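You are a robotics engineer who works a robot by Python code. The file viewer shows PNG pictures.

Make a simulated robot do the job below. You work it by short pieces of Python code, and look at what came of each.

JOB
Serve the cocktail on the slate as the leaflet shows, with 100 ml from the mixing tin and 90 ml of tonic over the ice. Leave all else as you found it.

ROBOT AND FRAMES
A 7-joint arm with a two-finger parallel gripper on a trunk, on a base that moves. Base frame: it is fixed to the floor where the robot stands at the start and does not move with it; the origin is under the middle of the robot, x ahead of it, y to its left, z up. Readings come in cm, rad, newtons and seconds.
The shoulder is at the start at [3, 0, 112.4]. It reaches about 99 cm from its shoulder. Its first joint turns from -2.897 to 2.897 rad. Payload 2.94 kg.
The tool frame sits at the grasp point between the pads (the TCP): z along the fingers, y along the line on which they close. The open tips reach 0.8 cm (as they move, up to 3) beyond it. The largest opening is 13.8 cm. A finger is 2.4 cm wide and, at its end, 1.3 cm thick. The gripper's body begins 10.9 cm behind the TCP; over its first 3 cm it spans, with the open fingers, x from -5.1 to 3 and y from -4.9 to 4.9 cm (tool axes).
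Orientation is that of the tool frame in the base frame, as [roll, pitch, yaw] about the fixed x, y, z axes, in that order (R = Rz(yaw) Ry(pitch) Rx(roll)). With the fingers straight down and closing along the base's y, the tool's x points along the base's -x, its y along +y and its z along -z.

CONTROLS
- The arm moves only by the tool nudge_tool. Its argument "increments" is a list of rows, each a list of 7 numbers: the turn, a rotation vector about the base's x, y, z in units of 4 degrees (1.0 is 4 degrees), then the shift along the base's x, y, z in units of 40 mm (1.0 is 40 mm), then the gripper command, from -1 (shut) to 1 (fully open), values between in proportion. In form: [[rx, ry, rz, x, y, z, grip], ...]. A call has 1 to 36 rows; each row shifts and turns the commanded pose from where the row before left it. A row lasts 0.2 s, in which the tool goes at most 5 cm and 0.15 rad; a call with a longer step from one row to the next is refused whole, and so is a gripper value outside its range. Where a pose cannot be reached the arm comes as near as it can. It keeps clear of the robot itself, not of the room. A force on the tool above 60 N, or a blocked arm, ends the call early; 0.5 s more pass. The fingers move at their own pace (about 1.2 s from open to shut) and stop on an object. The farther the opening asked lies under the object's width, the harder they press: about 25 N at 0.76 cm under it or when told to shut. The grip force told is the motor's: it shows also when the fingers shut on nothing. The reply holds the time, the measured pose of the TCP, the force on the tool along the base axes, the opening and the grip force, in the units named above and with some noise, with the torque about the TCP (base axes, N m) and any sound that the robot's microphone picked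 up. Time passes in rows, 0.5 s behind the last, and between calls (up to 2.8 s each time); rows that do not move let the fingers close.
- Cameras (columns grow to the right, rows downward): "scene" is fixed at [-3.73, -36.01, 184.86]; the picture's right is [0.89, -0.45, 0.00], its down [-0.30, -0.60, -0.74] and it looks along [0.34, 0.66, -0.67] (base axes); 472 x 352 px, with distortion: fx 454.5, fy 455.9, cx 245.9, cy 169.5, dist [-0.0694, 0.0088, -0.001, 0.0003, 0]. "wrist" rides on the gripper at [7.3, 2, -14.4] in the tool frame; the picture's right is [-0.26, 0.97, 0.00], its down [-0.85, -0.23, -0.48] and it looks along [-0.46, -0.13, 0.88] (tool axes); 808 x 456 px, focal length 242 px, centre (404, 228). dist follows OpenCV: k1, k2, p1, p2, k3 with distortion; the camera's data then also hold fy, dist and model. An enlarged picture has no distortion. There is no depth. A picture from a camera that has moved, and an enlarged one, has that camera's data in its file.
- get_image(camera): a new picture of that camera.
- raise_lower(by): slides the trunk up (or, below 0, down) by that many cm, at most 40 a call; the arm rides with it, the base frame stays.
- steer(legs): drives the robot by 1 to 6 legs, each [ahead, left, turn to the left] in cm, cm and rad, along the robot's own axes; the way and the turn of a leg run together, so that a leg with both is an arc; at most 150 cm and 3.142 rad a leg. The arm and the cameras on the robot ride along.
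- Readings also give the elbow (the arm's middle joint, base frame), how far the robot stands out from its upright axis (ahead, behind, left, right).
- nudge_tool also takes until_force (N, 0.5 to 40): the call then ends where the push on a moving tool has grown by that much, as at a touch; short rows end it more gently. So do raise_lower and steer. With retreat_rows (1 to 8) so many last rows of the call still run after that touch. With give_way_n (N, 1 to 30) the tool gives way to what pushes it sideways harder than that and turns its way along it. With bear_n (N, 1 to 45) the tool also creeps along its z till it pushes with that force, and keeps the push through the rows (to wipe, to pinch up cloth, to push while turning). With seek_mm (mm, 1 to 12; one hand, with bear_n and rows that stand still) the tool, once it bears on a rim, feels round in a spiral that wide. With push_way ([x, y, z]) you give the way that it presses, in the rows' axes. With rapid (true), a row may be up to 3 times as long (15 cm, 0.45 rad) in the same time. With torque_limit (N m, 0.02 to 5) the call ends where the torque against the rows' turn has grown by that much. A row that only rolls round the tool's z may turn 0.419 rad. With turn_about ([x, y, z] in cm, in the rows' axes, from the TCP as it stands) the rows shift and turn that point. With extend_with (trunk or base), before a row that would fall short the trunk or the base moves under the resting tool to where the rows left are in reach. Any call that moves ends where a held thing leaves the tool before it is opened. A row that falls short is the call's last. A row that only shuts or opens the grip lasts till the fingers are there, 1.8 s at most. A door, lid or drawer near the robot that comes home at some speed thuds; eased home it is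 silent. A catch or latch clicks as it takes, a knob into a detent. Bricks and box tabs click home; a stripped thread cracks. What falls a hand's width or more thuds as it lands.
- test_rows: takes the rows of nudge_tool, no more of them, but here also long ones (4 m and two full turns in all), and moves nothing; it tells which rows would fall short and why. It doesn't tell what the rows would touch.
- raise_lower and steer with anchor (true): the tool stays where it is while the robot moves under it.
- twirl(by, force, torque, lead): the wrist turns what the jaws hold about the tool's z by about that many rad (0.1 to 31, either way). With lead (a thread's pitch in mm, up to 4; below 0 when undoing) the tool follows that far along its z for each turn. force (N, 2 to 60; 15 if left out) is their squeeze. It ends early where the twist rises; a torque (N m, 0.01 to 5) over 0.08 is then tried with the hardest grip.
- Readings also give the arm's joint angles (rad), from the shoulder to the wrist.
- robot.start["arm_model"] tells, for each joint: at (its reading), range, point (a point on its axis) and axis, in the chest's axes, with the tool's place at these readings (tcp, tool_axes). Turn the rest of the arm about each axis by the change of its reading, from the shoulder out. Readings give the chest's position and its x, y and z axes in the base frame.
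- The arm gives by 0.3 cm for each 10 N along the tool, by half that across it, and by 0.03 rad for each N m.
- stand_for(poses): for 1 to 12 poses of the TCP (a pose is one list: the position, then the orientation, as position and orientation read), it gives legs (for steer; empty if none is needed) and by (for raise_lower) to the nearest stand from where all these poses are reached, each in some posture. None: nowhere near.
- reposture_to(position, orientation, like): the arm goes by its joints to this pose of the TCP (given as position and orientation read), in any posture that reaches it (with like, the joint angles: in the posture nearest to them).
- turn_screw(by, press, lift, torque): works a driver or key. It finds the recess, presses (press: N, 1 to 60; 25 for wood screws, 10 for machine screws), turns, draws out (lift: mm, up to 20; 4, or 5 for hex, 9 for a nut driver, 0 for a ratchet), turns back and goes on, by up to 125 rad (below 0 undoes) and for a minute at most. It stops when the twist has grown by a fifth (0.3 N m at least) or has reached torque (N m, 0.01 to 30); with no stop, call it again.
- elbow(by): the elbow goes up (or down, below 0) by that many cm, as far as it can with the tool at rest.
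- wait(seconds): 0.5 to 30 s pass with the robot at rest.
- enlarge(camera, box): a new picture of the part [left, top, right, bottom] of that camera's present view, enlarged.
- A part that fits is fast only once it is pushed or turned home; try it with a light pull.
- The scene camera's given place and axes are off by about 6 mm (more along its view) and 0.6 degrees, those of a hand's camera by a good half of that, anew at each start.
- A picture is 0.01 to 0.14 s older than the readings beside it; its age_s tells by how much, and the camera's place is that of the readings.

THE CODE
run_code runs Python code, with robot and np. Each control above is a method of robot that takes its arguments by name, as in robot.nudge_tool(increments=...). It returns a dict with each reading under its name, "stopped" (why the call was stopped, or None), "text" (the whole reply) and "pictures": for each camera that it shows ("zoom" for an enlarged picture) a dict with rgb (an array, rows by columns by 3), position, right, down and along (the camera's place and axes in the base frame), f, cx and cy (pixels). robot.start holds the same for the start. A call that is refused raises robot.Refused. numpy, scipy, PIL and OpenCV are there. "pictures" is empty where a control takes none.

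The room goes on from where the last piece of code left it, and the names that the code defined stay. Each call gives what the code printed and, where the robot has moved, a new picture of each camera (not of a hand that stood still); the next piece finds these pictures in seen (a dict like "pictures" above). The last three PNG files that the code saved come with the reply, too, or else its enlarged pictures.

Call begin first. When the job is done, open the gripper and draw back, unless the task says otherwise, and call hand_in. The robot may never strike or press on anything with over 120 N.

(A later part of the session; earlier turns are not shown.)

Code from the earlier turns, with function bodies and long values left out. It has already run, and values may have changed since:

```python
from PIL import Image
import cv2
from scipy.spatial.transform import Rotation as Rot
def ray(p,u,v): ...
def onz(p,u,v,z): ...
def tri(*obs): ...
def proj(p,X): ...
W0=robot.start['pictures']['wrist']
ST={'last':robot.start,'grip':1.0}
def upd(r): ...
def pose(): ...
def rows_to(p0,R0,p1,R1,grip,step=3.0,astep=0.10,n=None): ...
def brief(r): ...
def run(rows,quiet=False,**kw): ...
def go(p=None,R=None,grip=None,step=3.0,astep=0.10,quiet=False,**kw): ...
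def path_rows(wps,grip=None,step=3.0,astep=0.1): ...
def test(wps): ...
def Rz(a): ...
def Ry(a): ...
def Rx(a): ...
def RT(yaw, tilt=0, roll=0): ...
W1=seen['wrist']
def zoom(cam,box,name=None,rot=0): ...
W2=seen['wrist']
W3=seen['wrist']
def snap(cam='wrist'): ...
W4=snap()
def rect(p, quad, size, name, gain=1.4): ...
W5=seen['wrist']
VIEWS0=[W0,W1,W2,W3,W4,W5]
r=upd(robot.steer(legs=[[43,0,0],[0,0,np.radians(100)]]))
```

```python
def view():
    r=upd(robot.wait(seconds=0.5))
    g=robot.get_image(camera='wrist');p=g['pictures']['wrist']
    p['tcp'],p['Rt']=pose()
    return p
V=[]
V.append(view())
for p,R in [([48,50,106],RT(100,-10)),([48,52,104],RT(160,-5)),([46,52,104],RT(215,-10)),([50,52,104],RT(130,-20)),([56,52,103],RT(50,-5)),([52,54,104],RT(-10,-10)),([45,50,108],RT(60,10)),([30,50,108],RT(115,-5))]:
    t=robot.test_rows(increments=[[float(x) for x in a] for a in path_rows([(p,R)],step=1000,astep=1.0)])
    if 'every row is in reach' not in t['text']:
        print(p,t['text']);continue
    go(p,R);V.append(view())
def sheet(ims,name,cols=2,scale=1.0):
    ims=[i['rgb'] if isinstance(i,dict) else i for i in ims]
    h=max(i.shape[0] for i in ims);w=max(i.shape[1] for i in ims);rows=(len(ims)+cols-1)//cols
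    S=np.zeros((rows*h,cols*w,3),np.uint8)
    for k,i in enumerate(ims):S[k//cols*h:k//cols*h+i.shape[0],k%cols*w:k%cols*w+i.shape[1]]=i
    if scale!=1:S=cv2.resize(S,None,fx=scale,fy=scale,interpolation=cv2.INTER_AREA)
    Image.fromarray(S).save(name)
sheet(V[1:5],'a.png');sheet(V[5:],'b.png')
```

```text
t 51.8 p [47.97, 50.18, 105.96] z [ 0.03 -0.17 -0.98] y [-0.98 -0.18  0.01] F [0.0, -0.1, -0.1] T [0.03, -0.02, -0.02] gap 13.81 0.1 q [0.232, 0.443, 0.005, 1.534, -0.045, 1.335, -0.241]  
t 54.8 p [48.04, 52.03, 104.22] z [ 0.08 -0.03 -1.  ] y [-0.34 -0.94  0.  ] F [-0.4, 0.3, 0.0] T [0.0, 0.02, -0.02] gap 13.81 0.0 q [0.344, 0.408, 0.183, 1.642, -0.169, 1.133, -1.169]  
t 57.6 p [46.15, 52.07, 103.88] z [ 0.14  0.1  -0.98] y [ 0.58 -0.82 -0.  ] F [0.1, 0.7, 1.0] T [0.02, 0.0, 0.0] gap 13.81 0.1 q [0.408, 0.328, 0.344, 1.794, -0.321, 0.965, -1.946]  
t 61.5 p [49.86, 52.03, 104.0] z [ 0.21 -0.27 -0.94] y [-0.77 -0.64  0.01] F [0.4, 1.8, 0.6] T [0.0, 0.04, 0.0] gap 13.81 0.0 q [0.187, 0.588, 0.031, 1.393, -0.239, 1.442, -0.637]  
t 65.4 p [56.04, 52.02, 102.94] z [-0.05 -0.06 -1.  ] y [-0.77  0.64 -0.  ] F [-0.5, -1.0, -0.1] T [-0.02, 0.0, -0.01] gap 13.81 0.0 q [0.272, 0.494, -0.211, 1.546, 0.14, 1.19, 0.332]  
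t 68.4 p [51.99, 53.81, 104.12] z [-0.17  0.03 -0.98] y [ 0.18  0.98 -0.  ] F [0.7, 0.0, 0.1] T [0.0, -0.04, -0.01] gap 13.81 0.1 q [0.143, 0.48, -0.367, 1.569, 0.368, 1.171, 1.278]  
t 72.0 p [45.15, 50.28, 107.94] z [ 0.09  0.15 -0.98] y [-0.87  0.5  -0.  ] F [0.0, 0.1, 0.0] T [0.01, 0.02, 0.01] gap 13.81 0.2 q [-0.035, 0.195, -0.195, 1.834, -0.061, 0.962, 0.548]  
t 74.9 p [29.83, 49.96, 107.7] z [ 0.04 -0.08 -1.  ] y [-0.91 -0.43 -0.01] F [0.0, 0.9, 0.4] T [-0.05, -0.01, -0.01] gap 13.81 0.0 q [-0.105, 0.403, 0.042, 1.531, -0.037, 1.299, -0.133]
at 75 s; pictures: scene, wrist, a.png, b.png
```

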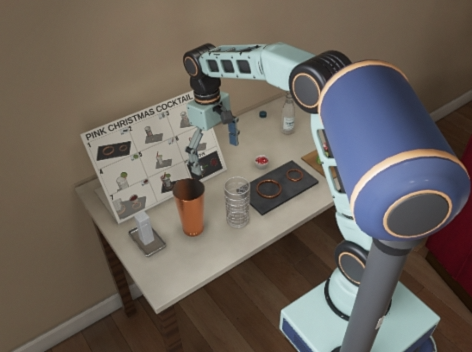

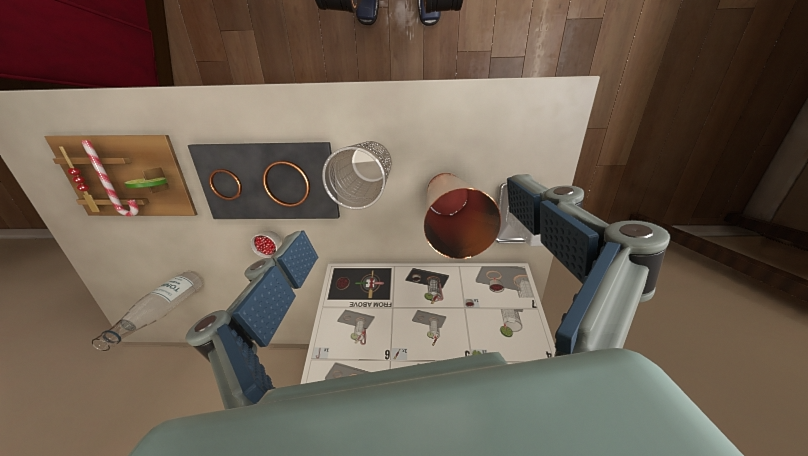

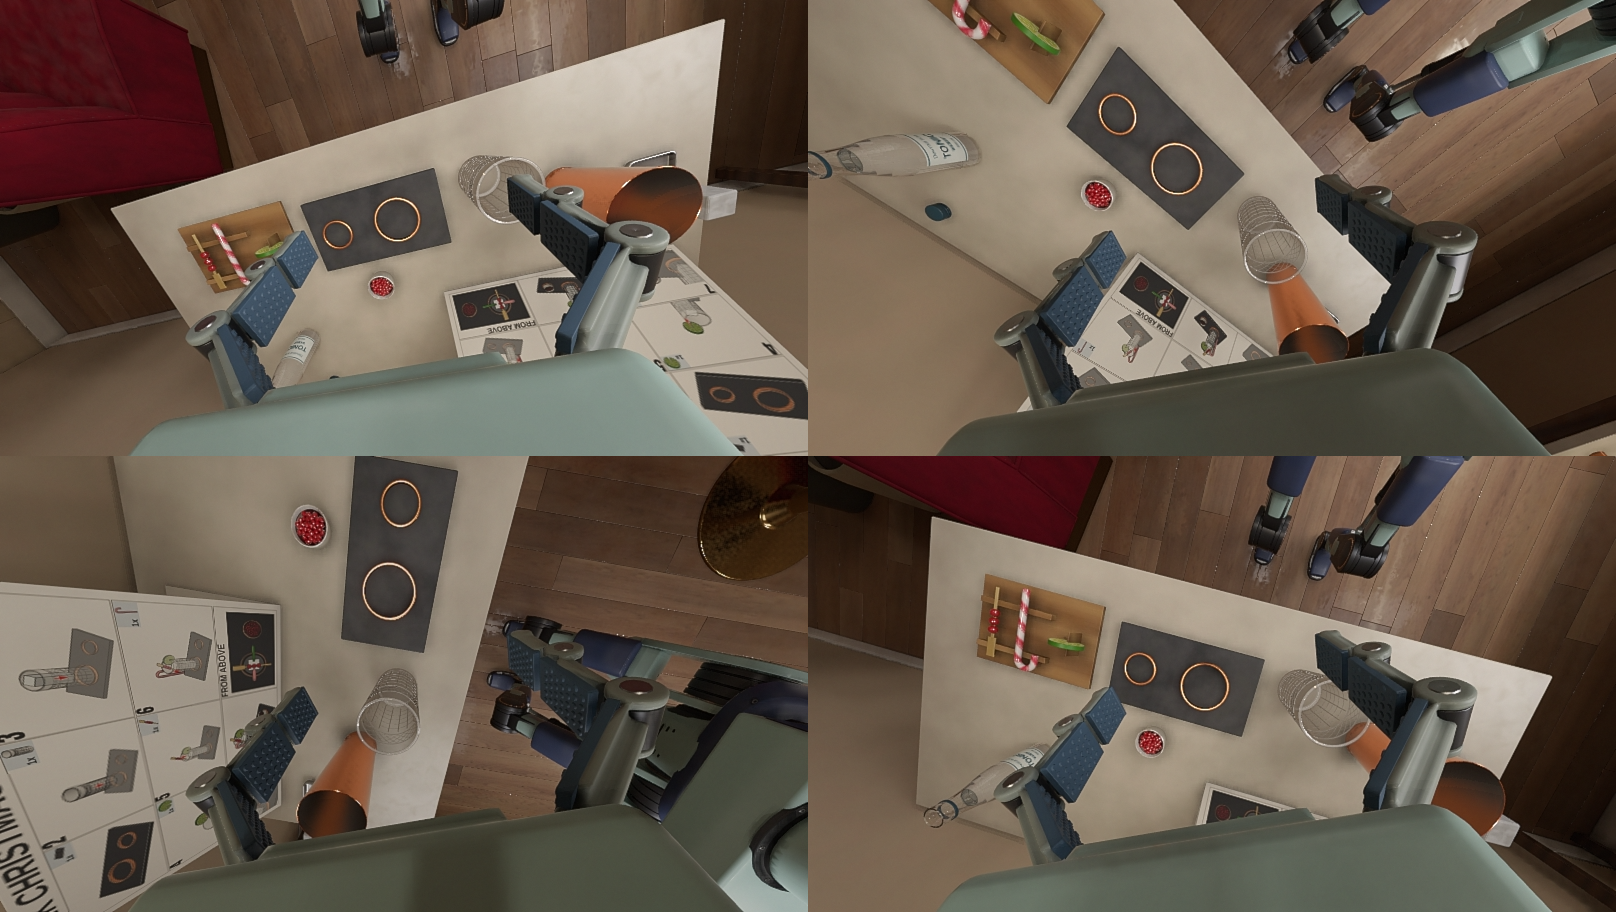

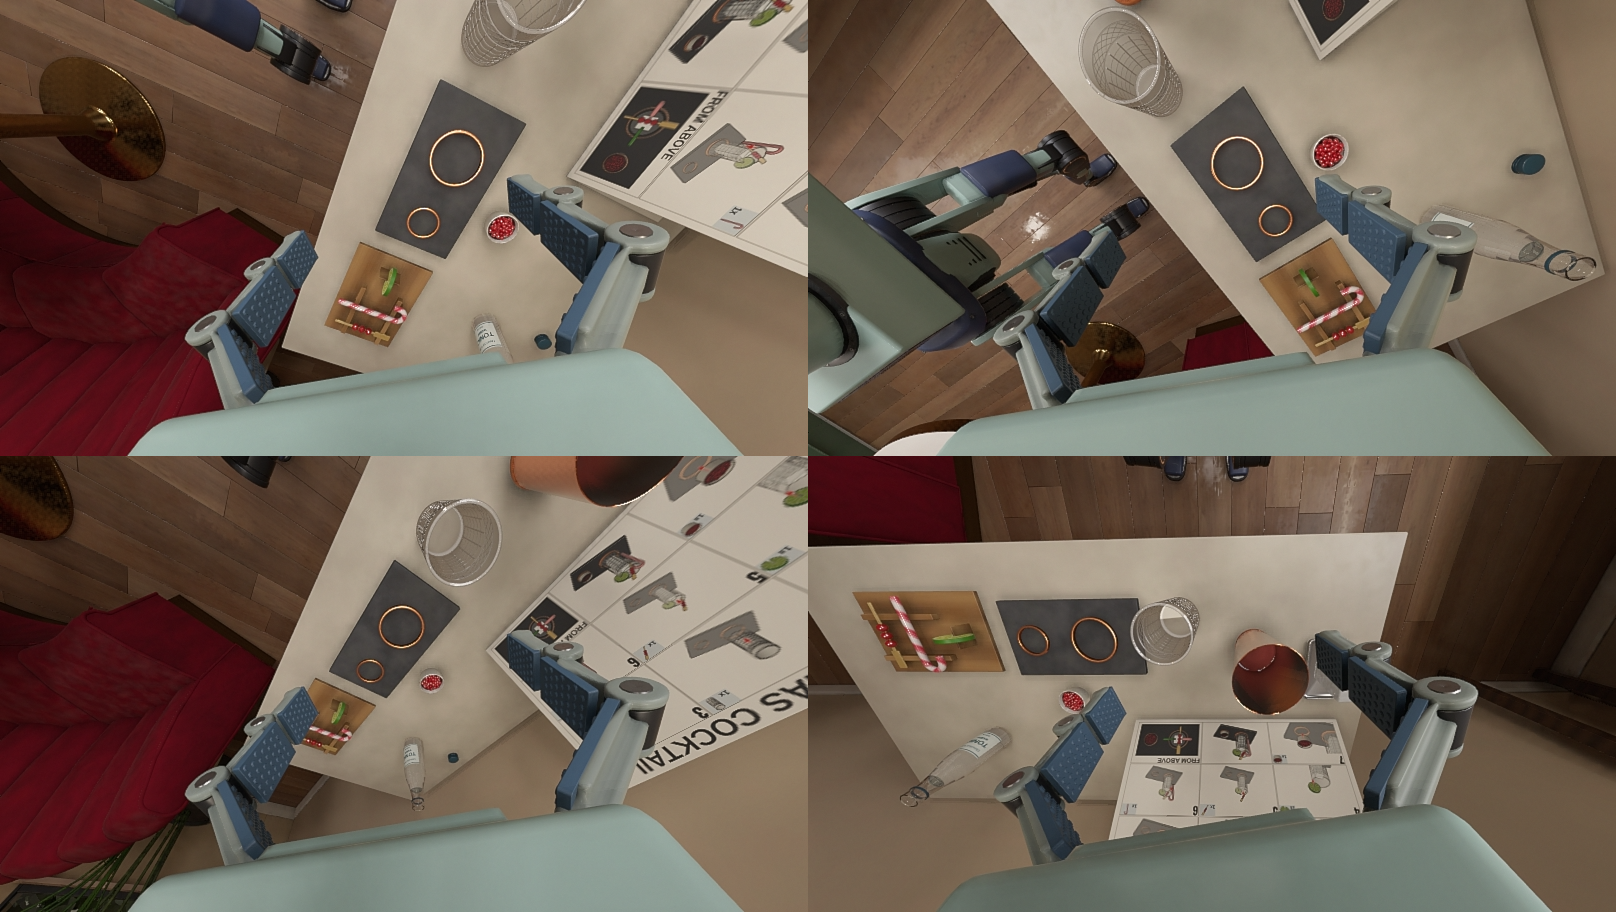

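```python
from scipy.optimize import least_squares
from scipy.ndimage import map_coordinates
CAL={'x':np.zeros(6)}
def cor(p,x=None):
    if x is None:x=CAL['x']
    M=np.stack([p['right'],p['down'],p['along']],1).astype(float)
    U,_,Vt=np.linalg.svd(M);M=U@Vt
    M2=M@Rot.from_rotvec(x[:3]).as_matrix()
    q=dict(p);q['position']=np.array(p['position'])+M@x[3:6];q['right'],q['down'],q['along']=M2[:,0],M2[:,1],M2[:,2]
    return q
def circ(c,r,n=48):
    a=np.linspace(0,2*np.pi,n,endpoint=False);return np.array(c)+r*np.stack([np.cos(a),np.sin(a),0*a],1)
def onzv(p,uv,z):
    uv=np.atleast_2d(uv)
    d=np.array(p['along'])+((uv[:,0]-p['cx'])/p['f'])[:,None]*np.array(p['right'])+((uv[:,1]-p['cy'])/p.get('fy',p['f']))[:,None]*np.array(p['down'])
    o=np.array(p['position']);return o+d*((z-o[2])/d[:,2])[:,None]
# hand-picked points
pts={'sFR':{1:(301,205),2:(310,46),4:(314,166),5:(375,236),6:(450,262),7:(329,214),8:(188,144)},
'sFL':{1:(434,168),2:(436,173),3:(424,196),4:(456,203),5:(441,79),6:(363,145),7:(395,104)},
'sBL':{1:(451,242),2:(381,229),3:(341,182),4:(434,280),5:(526,124),6:(436,86),7:(460,151),8:(339,218)},
'sBR':{1:(328,271),2:(259,126),5:(446,258),7:(383,242),8:(212,218)},
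'tFL':{0:(582,66),1:(724,19),4:(744,220),8:(599,76)},
'tFR':{0:(133,216),1:(111,208),4:(124,61),5:(282,347)},
'lBR':{0:(398,264),1:(444,292),2:(332,253),3:(281,148),4:(400,327),5:(568,177),6:(513,59),7:(486,194),8:(329,263)}}
for k,d in pts.items():print(k,tri(*[(V[i],*uv) for i,uv in d.items()]))
print(tri((V[1],397,219),(V[2],369,168),(V[3],389,135),(V[4],397,230),(V[5],457,158),(V[6],429,163),(V[7],401,171),(V[8],286,183)))
print(tri((V[1],338,234),(V[2],309,114),(V[3],400,47),(V[4],332,212),(V[5],423,222),(V[6],468,220),(V[7],370,215),(V[8],225,184)))
```

```text
sFR (array([69.11, 54.08, 78.48]), array([0.28, 0.21, 0.34, 0.84, 0.05, 0.25, 0.12]))
sFL (array([44.07, 49.12, 78.97]), array([0.07, 0.11, 0.26, 0.08, 0.11, 0.07, 0.08]))
sBL (array([41.41, 62.8 , 79.1 ]), array([0.11, 0.19, 0.16, 0.19, 0.03, 0.09, 0.15, 0.2 ]))
sBR (array([65.43, 66.71, 80.56]), array([0.19, 0.12, 0.25, 0.58, 0.2 ]))
tFL (array([ 3.31, 32.29, 78.68]), array([0.13, 0.07, 0.05, 0.04]))
tFR (array([107.51,  52.22,  77.7 ]), array([0.07, 0.18, 0.24, 0.18]))
lBR (array([42.97, 73.79, 78.84]), array([0.24, 0.12, 0.34, 0.45, 0.39, 0.23, 0.14, 0.11, 0.12]))
(array([51.06, 57.46, 80.09]), array([0.02, 0.23, 0.18, 0.16, 0.22, 0.13, 0.06, 0.1 ]))
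(array([62.39, 59.72, 79.87]), array([0.08, 0.13, 0.09, 0.1 , 0.16, 0.11, 0.08, 0.09]))
at 75 s; pictures: none, as the robot has not moved
```

```python
def ringpts(p,c,r,w=0.9):
    im=p['rgb'].astype(float);cop=np.clip(im[...,0]-im[...,2]*0.6-25,0,60)
    out=[]
    for a in np.linspace(0,2*np.pi,40,endpoint=False):
        rr=np.linspace(r-w,r+w,37)
        X=np.array(c)+rr[:,None]*np.array([np.cos(a),np.sin(a),0])
        uv=proj(p,X)
        if uv.min()<1 or uv[:,0].max()>806 or uv[:,1].max()>454:continue
        s=map_coordinates(im[...,0],[uv[:,1],uv[:,0]],order=1)
        bg=min(s[0],s[-1]);
        if abs(s[0]-s[-1])>25 or s.max()-bg<35:continue
        wt=np.clip(s-max(s[0],s[-1])-10,0,40)
        if wt.sum()>0: out.append((uv*wt[:,None]).sum(0)/wt.sum())
    return np.array(out)
def corner(p,uv):
    g=cv2.cvtColor(p['rgb'],cv2.COLOR_RGB2GRAY)
    return cv2.cornerSubPix(g,np.float32([[uv]]),(4,4),(-1,-1),(3,40,0.01))[0,0].astype(float)
rings=[[51.06,57.46,80.0,3.95],[62.39,59.72,79.9,2.7]]
for it in range(2):
    RP=[[ringpts(cor(v),rg[:3],rg[3]) for v in V] for rg in rings]
    names=['tFL','tFR','lBR']
    CP={k:{i:corner(V[i],uv) for i,uv in pts[k].items()} for k in names}
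    def res(x):
        out=[]
        Vc=[cor(v,x[:6]) for v in V]
        for j in range(2):
            c=x[6+4*j:10+4*j]
            for i,v in enumerate(Vc):
                if len(RP[j][i])<10:continue
                X=onzv(v,RP[j][i],c[2]);out+=list((np.linalg.norm(X[:,:2]-c[:2],axis=1)-c[3])*6*0.4)
        for j,k in enumerate(names):
            for i,uv in CP[k].items():out+=list(proj(Vc[i],x[14+3*j:17+3*j])[0]-uv)
        out+=list(x[:3]/0.006*0.5)+list(x[3:6]/0.35*0.5)
        return np.array(out)
    x0=np.r_[CAL['x'],np.ravel(rings),[3.3,32.3,78.6],[107.5,52.2,78],[43,73.8,78.8]]
    s=least_squares(res,x0,loss='soft_l1',f_scale=0.7)
    CAL['x']=s.x[:6];rings=s.x[6:14].reshape(2,4)
    print(np.degrees(s.x[:3]),s.x[3:6],rings,s.x[14:].reshape(-1,3),np.sqrt(np.mean(s.fun**2)),[[len(a) for a in b] for b in RP])
for j in range(2):
    for i,v in enumerate(V):
        if len(RP[j][i])<10:continue
        X=onzv(cor(v),RP[j][i],rings[j][2])
        f=least_squares(lambda c:np.linalg.norm(X[:,:2]-c[:2],axis=1)-c[2],[*rings[j][:2],rings[j][3]],loss='soft_l1',f_scale=0.05)
        print(j,i,f.x)
for i,v in enumerate(VIEWS0):
    P=ringpts(cor(v),rings[0][:3],rings[0][3],1.2)
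    if len(P)<10:continue
    X=onzv(cor(v),P,rings[0][2])
    f=least_squares(lambda c:np.linalg.norm(X[:,:2]-c[:2],axis=1)-c[2],[*rings[0][:2],rings[0][3]],loss='soft_l1',f_scale=0.05);print('old',i,f.x)
```

```text
[ 0.23 -0.08  0.3 ] [0.04 0.02 0.44] [[51.08 57.48 80.08  3.89]
 [62.32 59.57 79.81  2.6 ]] [[  3.01  32.37  78.05]
 [106.74  51.69  77.95]
 [ 43.22  73.83  78.32]] 0.15728400518996064 [[40, 40, 40, 40, 40, 40, 40, 40, 40], [35, 40, 40, 40, 40, 40, 40, 40, 40]]
[ 0.23 -0.08  0.3 ] [0.03 0.02 0.44] [[51.08 57.48 80.08  3.89]
 [62.32 59.57 79.82  2.6 ]] [[  3.01  32.37  78.05]
 [106.73  51.69  77.96]
 [ 43.22  73.83  78.32]] 0.15779039476944112 [[40, 40, 40, 40, 40, 40, 40, 40, 40], [36, 40, 40, 40, 40, 40, 40, 40, 40]]
0 0 [51.05 57.49  3.89]
0 1 [51.09 57.45  3.89]
0 2 [51.12 57.45  3.89]
0 3 [51.14 57.38  3.89]
0 4 [51.1  57.57  3.89]
0 5 [51.09 57.47  3.89]
0 6 [51.01 57.45  3.88]
0 7 [51.1  57.51  3.89]
0 8 [51.06 57.51  3.89]
1 0 [62.31 59.57  2.6 ]
1 1 [62.33 59.53  2.59]
1 2 [62.38 59.55  2.6 ]
1 3 [62.39 59.48  2.6 ]
1 4 [62.33 59.69  2.6 ]
1 5 [62.32 59.56  2.59]
1 6 [62.21 59.54  2.59]
1 7 [62.33 59.58  2.6 ]
1 8 [62.3  59.61  2.6 ]
old 1 [51.1  57.68  3.91]
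old 2 [50.99 57.44  3.89]
old 3 [51.   57.52  3.87]
old 4 [50.91 57.48  3.88]
old 5 [51.04 57.64  3.89]
at 75 s; pictures: none, as the robot has not moved
```

```python
RING=np.array([51.08,57.48]);RING2=np.array([62.32,59.57])
def zat(X,half,cam='wrist',p=None):
    # enlarged picture about the world point X, half = half-height in cm
    if p is None:p=snap(cam)
    pc=cor(p) if cam=='wrist' else scor(p)
    u,v=proj(pc,X)[0];d=(np.array(X)-pc['position'])@pc['along']
    H,W=p['rgb'].shape[:2]
    h=max(half*p['f']/d,H/12);w=h*W/H
    l=int(np.clip(u-w,0,max(0,W-2*w)));t=int(np.clip(v-h,0,max(0,H-2*h)))
    z=robot.enlarge(camera=cam,box=[l,t,min(W,int(l+2*w)),min(H,int(t+2*h))])['pictures']['zoom']
    return cor(z) if cam=='wrist' else scor(z)
def scor(p):return cor(p,CAL.get('s',np.zeros(6)))
def draw(p,curves,col=(0,255,0),gain=1.0,dots=True):
    im=np.clip(p['rgb']*gain,0,255).astype(np.uint8).copy()
    for c in curves:
        uv=proj(p,c)
        if dots:
            for u,v in uv:
                if abs(u)<5000 and abs(v)<5000:cv2.circle(im,(int(round(u)),int(round(v))),1,col,-1)
        else: cv2.polylines(im,[np.int32(np.round(uv*16))],False,col,1,cv2.LINE_AA,4)
    return im
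G=[]
G.append(zat([36,50.5,87],9))
go([36,56,104],RT(100,0),quiet=True);view();G.append(zat([36,50.5,90],6))
go([48,48,104],RT(160,10),quiet=True);view();G.append(zat([36,50.5,86],9))
go([38,36,104],RT(100,15),quiet=True);view();G.append(zat([36,50.5,86],9))
sheet(G,'a.png')
```

```text
at 83 s; pictures: scene, wrist, a.png
```

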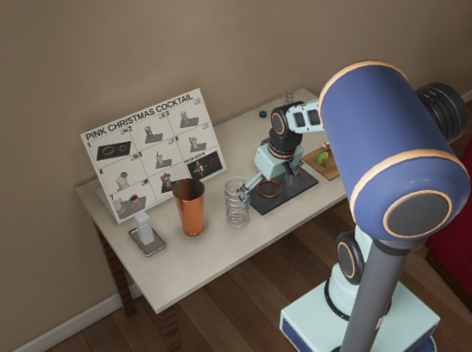

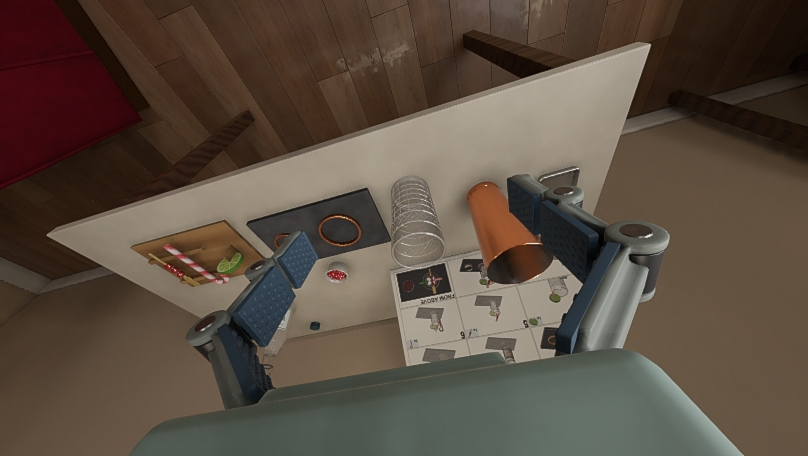

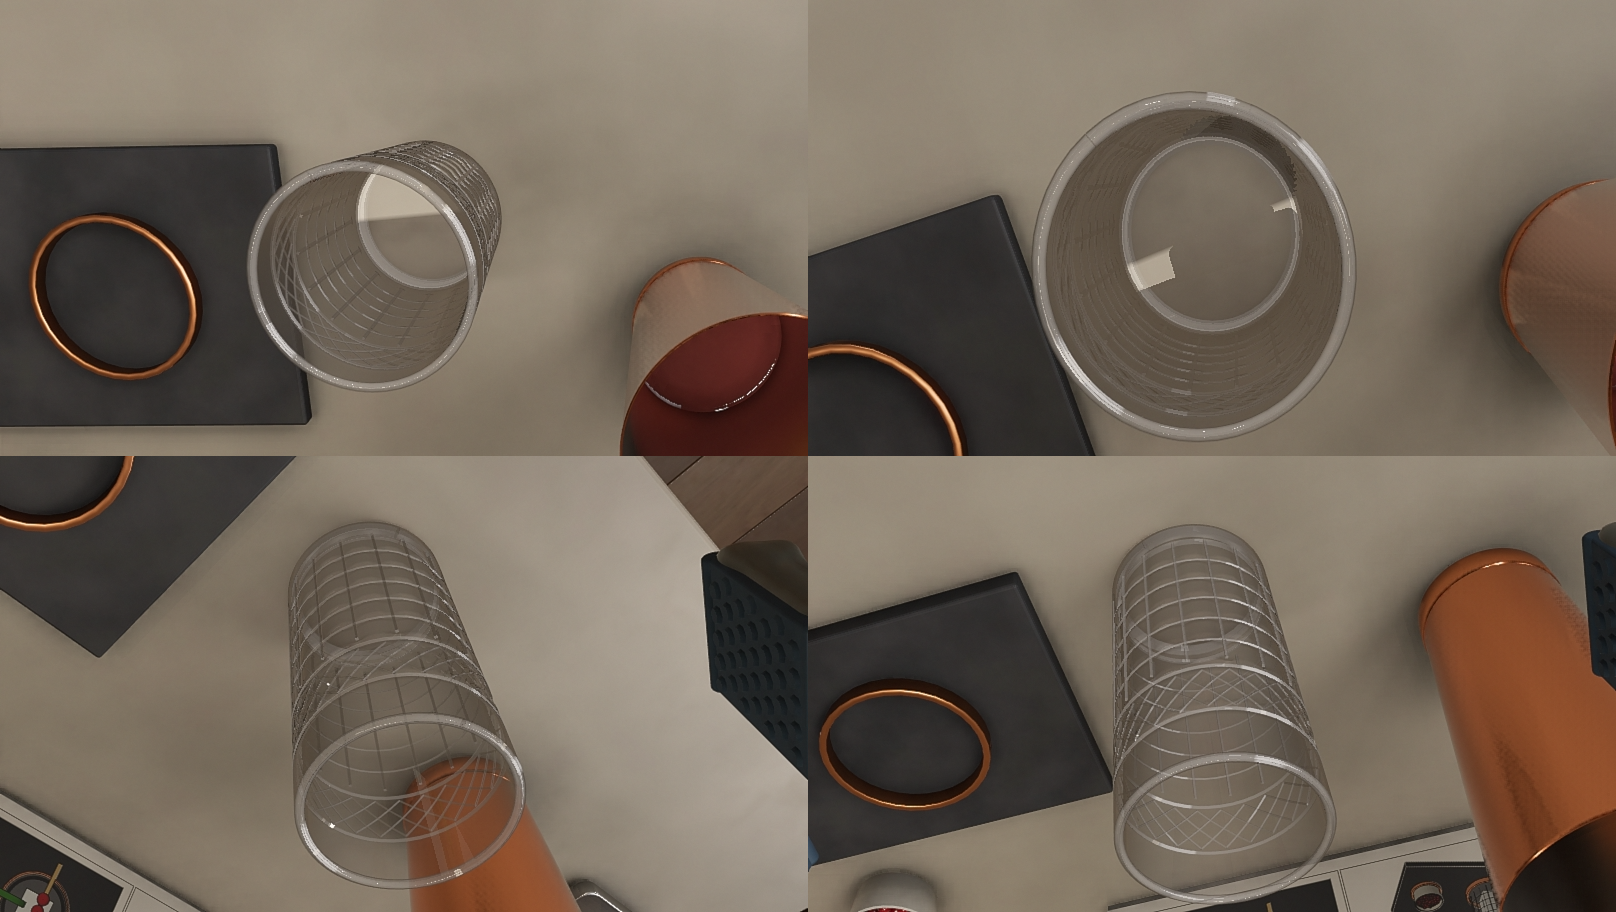

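```python
def fitcirc(obs,x0,fixz=None):
    def res(x):
        z=x[2] if fixz is None else fixz
        out=[]
        for p,uv in obs:
            X=onzv(p,np.array(uv,float),z);out+=list(np.linalg.norm(X[:,:2]-x[:2],axis=1)-x[3])
        return np.array(out)
    s=least_squares(res,x0);
    if fixz is not None:s.x[2]=fixz
    return s.x,float(np.sqrt(np.mean(s.fun**2)))
def off(pts,k,W=808,H=456,cols=2):return [(u-(k%cols)*W,v-(k//cols)*H) for u,v in pts]
rimo=[(G[0],[(248,270),(355,161),(480,285),(372,391),(280,350),(440,190)]),
(G[1],off([(1034,265),(1192,92),(1356,262),(1200,441),(1080,388),(1310,143)],1)),
(G[2],off([(295,815),(415,713),(525,790),(405,888)],2)),
(G[3],off([(1114,835),(1230,753),(1336,820),(1220,903)],3))]
print('rim outer',fitcirc(rimo,[36,50.5,93,3.7]))
rimi=[(G[1],off([(1046,265),(1192,105),(1343,262),(1200,428)],1))]
gr=fitcirc(rimo,[36,50.5,93,3.7])[0]
print('rim inner',fitcirc(rimi,[36,50.5,93,3.4],gr[2]))
print('floor',fitcirc([(G[1],off([(1122,232),(1210,136),(1301,232),(1210,331)],1)),(G[0],[(357,215),(430,288),(385,270)])],[36,50.5,79,3.2]))
print('foot',fitcirc([(G[0],[(425,141),(501,215),(470,158)]),(G[2],off([(368,522),(300,560),(420,540)],2)),(G[3],off([(1190,525),(1125,562),(1250,550)],3))],[36,50.5,78,3.4],78.1))
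sheet([draw(g,[circ(gr[:3],gr[3],90),circ([*gr[:2],78.0],3.45,90),circ([*gr[:2],86],3.55,90),circ([*RING,80.05],3.89,60),circ([*RING,79.2],4.1,60)]) for g in G],'a.png')
```

```text
rim outer (array([36.41, 51.31, 93.02,  3.89]), 0.049948787644439836)
rim inner (array([36.48, 51.28, 93.02,  3.56]), 0.012488877063960808)
floor (array([36.46, 51.32, 78.89,  3.28]), 0.026192915966558306)
foot (array([36.39, 51.3 , 78.1 ,  3.45]), 0.07098777208697135)
at 83 s; pictures: a.png
```

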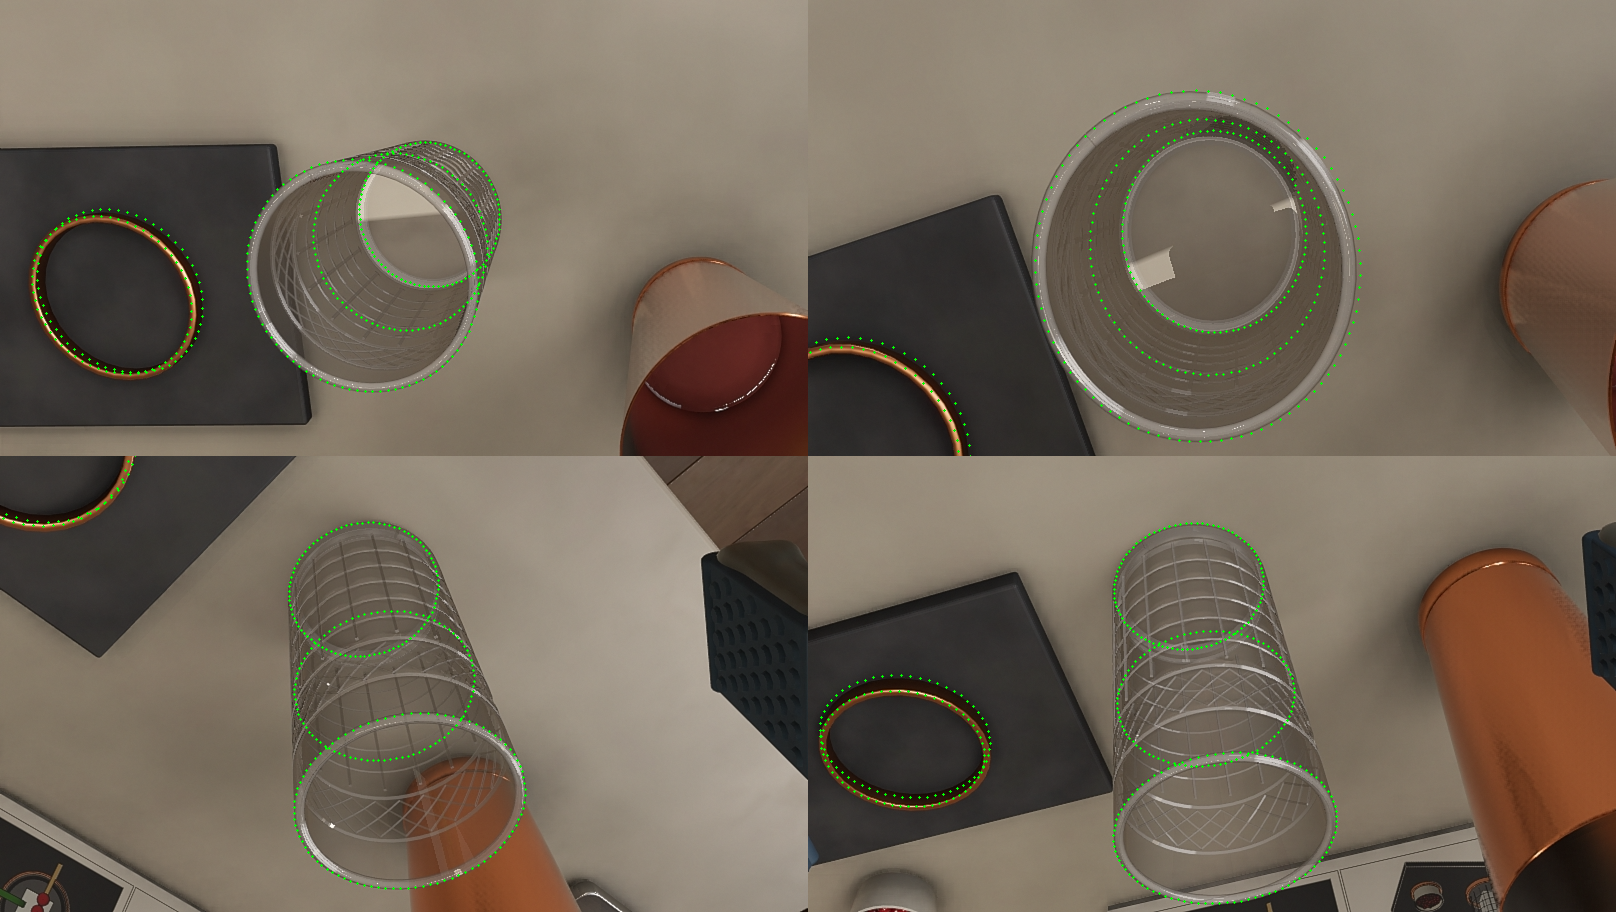

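```python
def gv(gap):return float(np.clip(gap/13.8*2-1,-1,1))
def grip(gap,quiet=False):
    g=gv(gap);return run([[0,0,0,0,0,0,g]],quiet=quiet)
def tooltf(p):
    # camera expressed in tool frame
    q=cor(p);t,R=pose();o=dict(q)
    o['position']=R.T@(q['position']-t)
    for k in ('right','down','along'):o[k]=R.T@q[k]
    return o
FP=[];FS=[]
for gap in (13.8,7.7,3.3,0.6):
    grip(gap);v=view()
    z=robot.enlarge(camera='wrist',box=[230,130,610,345])['pictures']['zoom']
    FP.append(tooltf(z));FS.append(zat(pose()[0]+[0,0,3],10,'scene'))
sheet(FP,'a.png');sheet(FS,'b.png')
print(FP[0]['position'],FP[0]['along'])
```

```text
t 83.7 p [37.83, 35.84, 103.93] z [-0.04  0.26 -0.97] y [-0.98 -0.17 -0.  ] F [-0.9, -0.5, 0.2] T [0.0, 0.03, 0.02] gap 13.81 0.1 q [0.335, -0.211, 0.309, 2.412, 0.117, 0.672, -0.126]  
t 85.2 p [37.83, 35.84, 103.93] z [-0.04  0.26 -0.97] y [-0.98 -0.17 -0.  ] F [0.7, 0.2, 0.2] T [0.02, 0.02, -0.03] gap 7.71 0.0 q [0.335, -0.211, 0.309, 2.412, 0.117, 0.67, -0.126]  
t 86.5 p [37.83, 35.84, 103.93] z [-0.04  0.26 -0.97] y [-0.98 -0.17 -0.  ] F [-0.3, 0.5, 0.0] T [-0.02, -0.02, -0.01] gap 3.29 0.4 q [0.335, -0.211, 0.309, 2.412, 0.117, 0.67, -0.126]  
t 87.8 p [37.83, 35.84, 103.93] z [-0.04  0.26 -0.97] y [-0.98 -0.17 -0.  ] F [0.5, -0.1, 0.4] T [0.02, -0.02, 0.01] gap 0.56 0.0 q [0.335, -0.211, 0.309, 2.412, 0.117, 0.67, -0.126]  
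[  6.79   1.87 -13.99] [-0.45 -0.13  0.88]
at 88 s; pictures: scene, wrist, a.png, b.png
```

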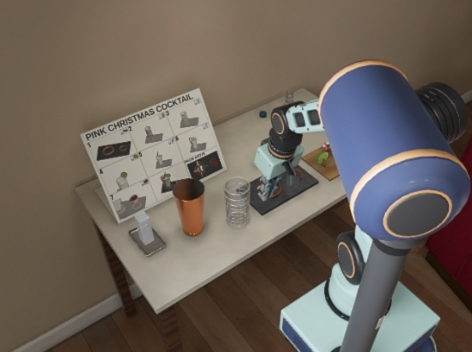

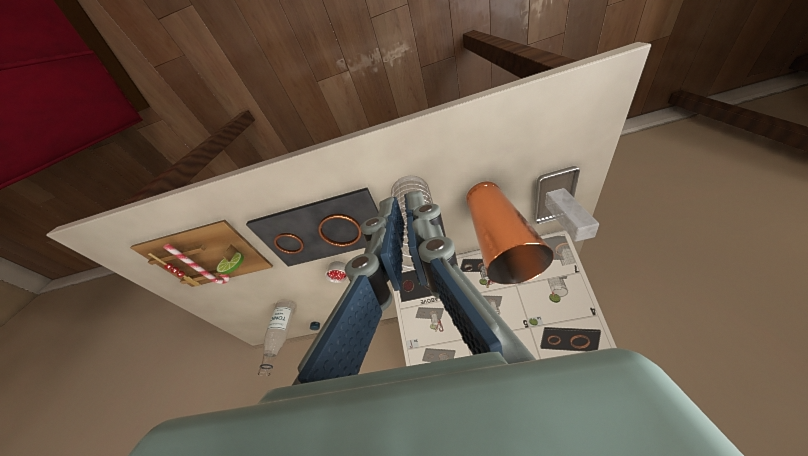

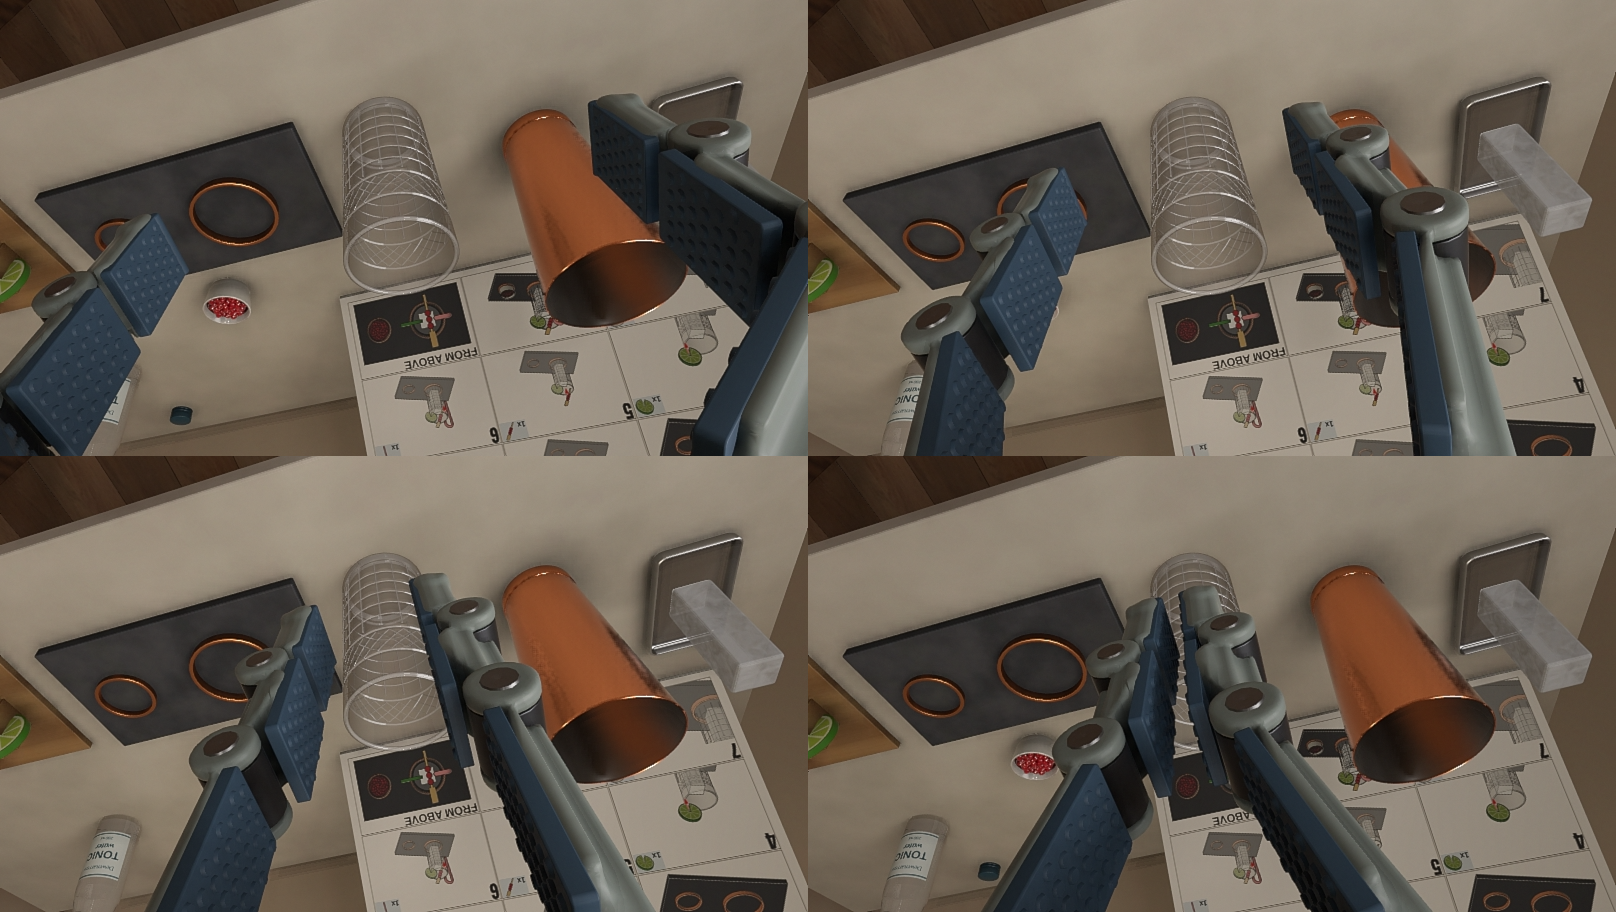

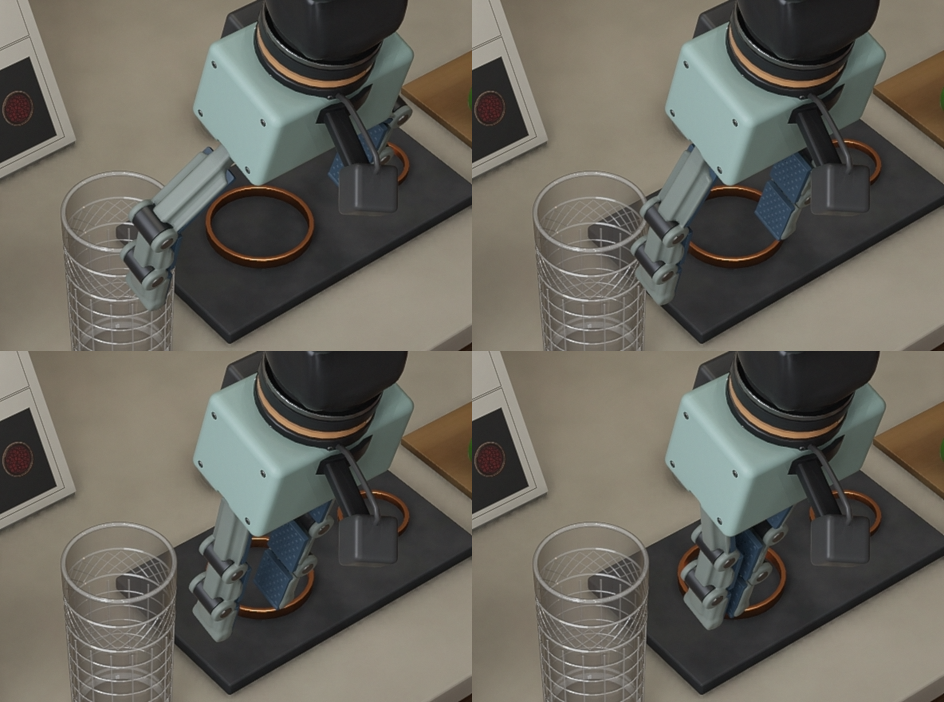

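```python
def onplane(p,u,v,n,d):
    o,r=ray(p,u,v);n=np.array(n,float);return o+r*(d-n@o)/(n@r)
for k,gap,L,Rr in [(0,13.81,[(155,215),(188,270),(108,275),(148,335),(105,293),(140,352),(15,380),(65,450)],[(589,103),(592,172),(645,141),(645,221),(661,157),(660,235),(760,230),(755,320)]),
                (1,7.71,[(1063,169),(1087,222),(1038,215),(1067,275),(1036,226),(1062,282),(990,294),(1028,370)],[(1283,110),(1291,168)]),
                (2,3.29,[(318,606),(337,655),(305,648),(329,705),(303,660),(325,718),(276,725),(309,800)],[(410,580)]),
                (3,0.56,[(1163,599),(1178,650),(1143,720),(1174,795)],[(1179,594)])]:
    print('gap',gap)
    for u,v in off(L,k):print('  L',onplane(FP[k],u,v,[0,1,0],-gap/2),onplane(FP[k],u,v,[1,0,0],1.2))
    for u,v in off(Rr,k):print('  R',onplane(FP[k],u,v,[0,1,0],gap/2),onplane(FP[k],u,v,[1,0,0],1.2))
for v in V[:5]:
    print(v['Rt'].T@(v['position']-v['tcp']),v['Rt'].T@v['along'])
```

```text
gap 13.81
  L [ 0.98 -6.91  0.44] [ 1.2  -6.57 -0.12]
  L [-1.37 -6.91  0.61] [ 1.2  -4.14 -3.98]
  L [ 1.   -6.91 -2.88] [ 1.2  -6.61 -3.26]
  L [-1.21 -6.91 -2.81] [ 1.2  -4.26 -6.18]
  L [ 0.75 -6.91 -3.34] [ 1.2  -6.25 -4.13]
  L [-1.25 -6.91 -3.44] [ 1.2  -4.23 -6.66]
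  L [ 1.22 -6.91 -6.69] [ 1.2  -6.94 -6.66]
  L [-0.74 -6.91 -6.84] [ 1.2  -4.64 -8.68]
  R [0.85 6.9  0.77] [ 1.2   6.61 -0.11]
  R [-1.56  6.9   0.99] [ 1.2   5.24 -3.96]
  R [ 0.98  6.9  -2.72] [ 1.2   6.72 -3.14]
  R [-1.31  6.9  -2.6 ] [ 1.2   5.35 -6.13]
  R [ 0.88  6.9  -3.46] [ 1.2   6.64 -4.02]
  R [-1.26  6.9  -3.37] [ 1.2   5.37 -6.61]
  R [ 0.94  6.9  -6.72] [ 1.2   6.68 -7.04]
  R [-0.96  6.9  -6.8 ] [ 1.2  5.5 -8.8]
gap 7.71
  L [ 0.97 -3.85  2.24] [ 1.2  -3.63  1.61]
  L [-1.32 -3.85  2.43] [ 1.2  -2.08 -2.67]
  L [ 1.06 -3.85 -1.19] [ 1.2  -3.72 -1.5 ]
  L [-1.15 -3.85 -1.12] [ 1.2  -2.16 -4.93]
  L [ 0.94 -3.85 -1.62] [ 1.2  -3.6  -2.16]
  L [-1.02 -3.85 -1.65] [ 1.2  -2.23 -5.16]
  L [ 1.29 -3.85 -5.12] [ 1.2  -3.95 -4.97]
  L [-0.85 -3.85 -5.28] [ 1.2  -2.32 -7.62]
  R [0.89 3.85 2.57] [1.2  3.75 1.71]
  R [-1.67  3.85  3.42] [ 1.2   3.18 -2.48]
gap 3.29
  L [ 0.89 -1.65  2.72] [ 1.2  -1.46  1.84]
  L [-1.28 -1.65  3.05] [ 1.2  -0.57 -2.18]
  L [ 1.04 -1.65 -0.88] [ 1.2  -1.55 -1.24]
  L [-1.14 -1.65 -0.6 ] [ 1.2  -0.61 -4.55]
  L [ 0.99 -1.65 -1.52] [ 1.2  -1.52 -1.97]
  L [-0.97 -1.65 -1.55] [ 1.2  -0.66 -5.03]
  L [ 1.41 -1.64 -5.2 ] [ 1.2  -1.78 -4.85]
  L [-0.72 -1.65 -5.2 ] [ 1.2  -0.75 -7.44]
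  R [0.52 1.65 3.94] [1.2  1.67 2.  ]
gap 0.56
  L [ 0.93 -0.28  2.33] [ 1.2  -0.18  1.58]
  L [-0.96 -0.28  2.13] [ 1.2   0.32 -2.36]
  L [ 1.56 -0.28 -5.77] [ 1.2  -0.43 -5.19]
  L [-0.63 -0.28 -5.53] [ 1.2   0.25 -7.62]
  R [0.93 0.28 2.42] [1.2  0.35 1.65]
[  6.99   1.8  -14.52] [-0.46 -0.12  0.88]
[  7.28   1.87 -14.52] [-0.46 -0.12  0.88]
[  7.19   1.82 -14.4 ] [-0.46 -0.12  0.88]
[  7.14   1.98 -14.47] [-0.46 -0.12  0.88]
[  7.18   1.81 -14.53] [-0.46 -0.13  0.88]
at 88 s; pictures: none, as the robot has not moved
```

```python
GL=np.array([36.42,51.3])
def fine(p,R=None,tol=0.12,**kw):
    r=go(p,R,quiet=True,**kw)
    if not r['stopped'] and np.linalg.norm(pose()[0]-np.array(p))>tol*2:
        r=go(p,R,quiet=True,**kw)
    brief(r);return r
Rg=RT(115,0)
go([*GL,101],Rg,grip=gv(10.5))
r=fine([*GL,91.5],Rg,step=1.0,until_force=5)
v=view();z=zat([*GL,90],7)
Image.fromarray(draw(z,[circ([*GL,93.02],3.88,90),circ([*GL,78.0],3.45,90)])).save('a.png')
```

```text
t 90.0 p [36.48, 51.27, 100.89] z [-0. -0. -1.] y [-0.91 -0.43  0.  ] F [0.3, 0.2, 0.4] T [0.08, 0.04, 0.03] gap 10.47 0.0 q [0.267, 0.426, 0.323, 1.73, -0.157, 1.011, -0.175]  
t 94.1 p [36.25, 51.22, 91.59] z [ 0.  0. -1.] y [-0.91 -0.42 -0.  ] F [-1.1, 0.6, 0.1] T [0.0, -0.02, 0.0] gap 10.47 0.0 q [0.253, 0.569, 0.312, 1.813, -0.236, 0.794, -0.108]
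at 95 s; pictures: scene, wrist, a.png
```

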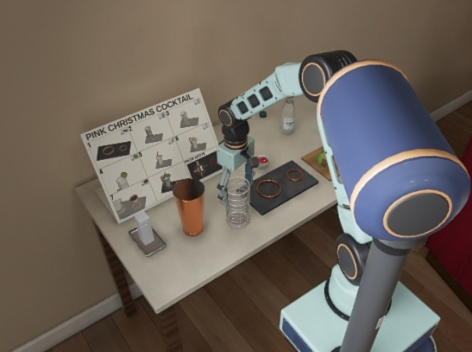

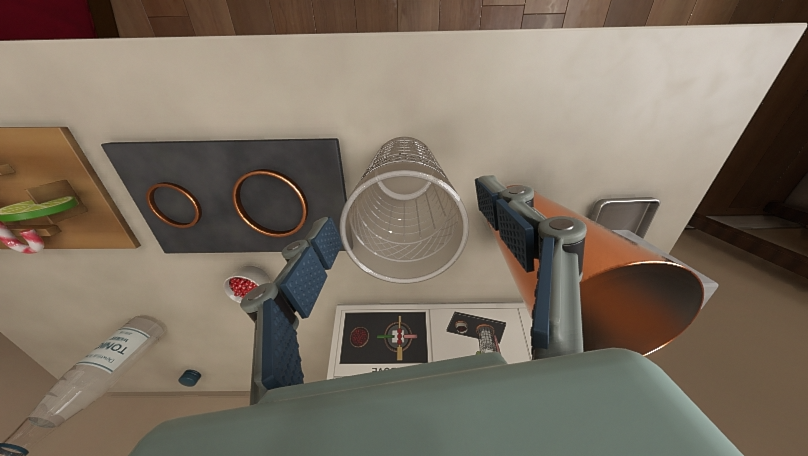

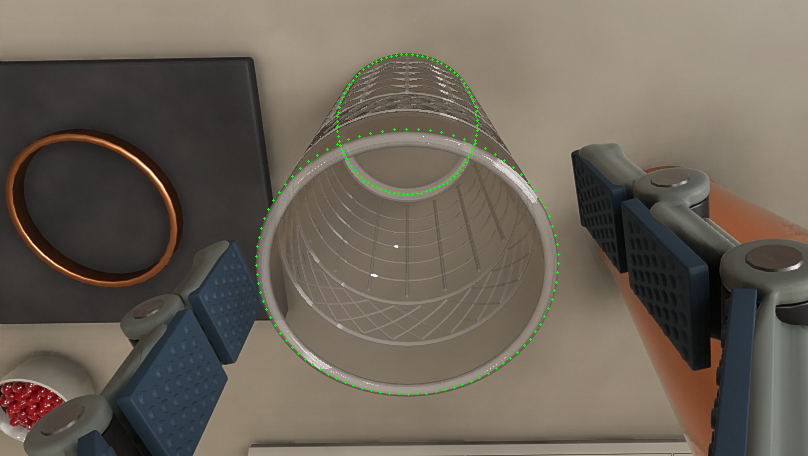

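```python
def camR(p):
    M=np.stack([p['right'],p['down'],p['along']],1).astype(float);U,_,Vt=np.linalg.svd(M);return U@Vt
RC=Rot.from_matrix([a['Rt'].T@camR(a) for a in V+[v]]).mean().as_matrix()
CT=np.mean([(camR(a)@RC.T).T@(a['position']-a['tcp']) for a in V+[v]],0)
def campose(p):
    R=camR(p)@RC.T;return p['position']-R@CT,R
print(CT)
for a in V+[v]:
    t,R=campose(a);print(t-a['tcp'],np.degrees(Rot.from_matrix(R@a['Rt'].T).as_rotvec()))
r=go([*GL,92.6],Rg,step=1.0)
v=view();print(campose(v)[0])
grip(8.3)
r=run([[0,0,0,0,0,0,gv(g)] for g in (7.9,7.6,7.3,7.1)]+[[0,0,0,0,0,0,gv(7.1)]]*2)
```

```text
[  7.16   1.93 -14.47]
[0.07 0.21 0.05] [0.06 0.1  0.04]
[ 0.05 -0.08  0.08] [0.09 0.08 0.01]
[ 0.08  0.06 -0.08] [-0.14 -0.04 -0.06]
[ 0.05 -0.08 -0.01] [-0.11 -0.17 -0.08]
[0.1  0.09 0.06] [ 0.05 -0.08  0.13]
[-0.02  0.05  0.03] [-0.1  -0.05  0.02]
[-0.11  0.23 -0.17] [-0.06 -0.01 -0.02]
[-0.12  0.12 -0.05] [ 0.03 -0.13 -0.09]
[-0.03  0.01  0.08] [ 0.07  0.04 -0.02]
[0.17 0.09 0.07] [-0.1  -0.13  0.05]
t 95.3 p [36.55, 51.52, 92.61] z [-0. -0. -1.] y [-0.91 -0.43  0.  ] F [-0.2, -0.6, -0.1] T [-0.04, 0.0, 0.01] gap 10.47 0.1 q [0.264, 0.559, 0.319, 1.798, -0.223, 0.822, -0.124]  
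[36.48 51.5  92.64]
t 96.3 p [36.54, 51.5, 92.59] z [-0. -0. -1.] y [-0.91 -0.43  0.  ] F [0.1, -0.1, -0.4] T [-0.01, -0.01, 0.0] gap 8.27 0.0 q [0.264, 0.56, 0.319, 1.798, -0.223, 0.822, -0.124]  
t 97.9 p [36.53, 51.5, 92.63] z [-0.01 -0.   -1.  ] y [-0.91 -0.42  0.01] F [0.5, -0.3, -0.8] T [0.05, -0.02, 0.0] gap 7.58 14.7 q [0.265, 0.559, 0.318, 1.798, -0.22, 0.822, -0.12]
at 98 s; pictures: scene, wrist
```

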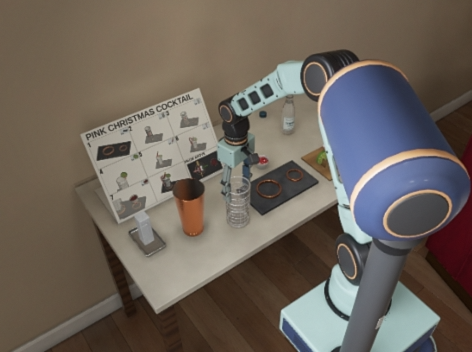

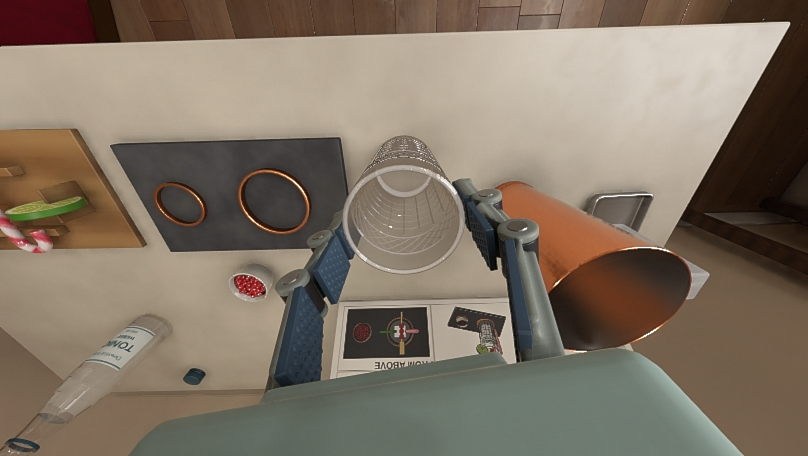

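```python
def rel(d,grip=None,n=None,step=1.0,**kw):
    if grip is None:grip=ST['grip']
    d=np.array(d,float)
    if n is None:n=max(1,int(np.ceil(np.linalg.norm(d)/step)))
    return run([[0,0,0,*(d/4/n),grip]]*n,**kw)
def weigh(s=5):
    r=upd(robot.wait(seconds=s));print('mean force',r['mean force'],'T',r['torque'],'t',r['time']);return np.array(r['mean force'])
rel([0,0,4],step=0.7)
weigh(3)
go([RING[0]+0.1,RING[1]+0.2,96.0],step=1.5)
v=view();t=pose()[0]
z=zat([*RING,84],8);zs=zat([*RING,84],8,'scene')
Image.fromarray(draw(z,[circ([*RING,80.05],3.89,60),circ([*RING,t[2]-14.6],3.45,90),circ([*RING,t[2]+0.42],3.88,90)])).save('a.png')
Image.fromarray(zs['rgb']).save('b.png')
```

```text
t 99.8 p [36.45, 51.47, 96.64] z [-0.  0. -1.] y [-0.91 -0.42  0.  ] F [-0.2, -0.2, -3.9] T [0.02, 0.02, 0.01] gap 7.65 14.7 q [0.276, 0.489, 0.333, 1.775, -0.192, 0.908, -0.14]  
mean force [-0.01, 0.05, -3.75] T [0.02, 0.0, 0.04] t 102.8
t 105.3 p [48.43, 56.32, 96.33] z [-0.01 -0.   -1.  ] y [-0.91 -0.42  0.01] F [-0.3, 0.2, 0.9] T [0.02, 0.04, 0.01] gap 7.08 0.9 q [0.456, 0.606, 0.286, 1.58, -0.185, 0.988, -0.396] STOP stopped in row 11: the held thing left the tool; the commanded pose is now the measured one
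at 106 s; pictures: scene, wrist, a.png, b.png
```

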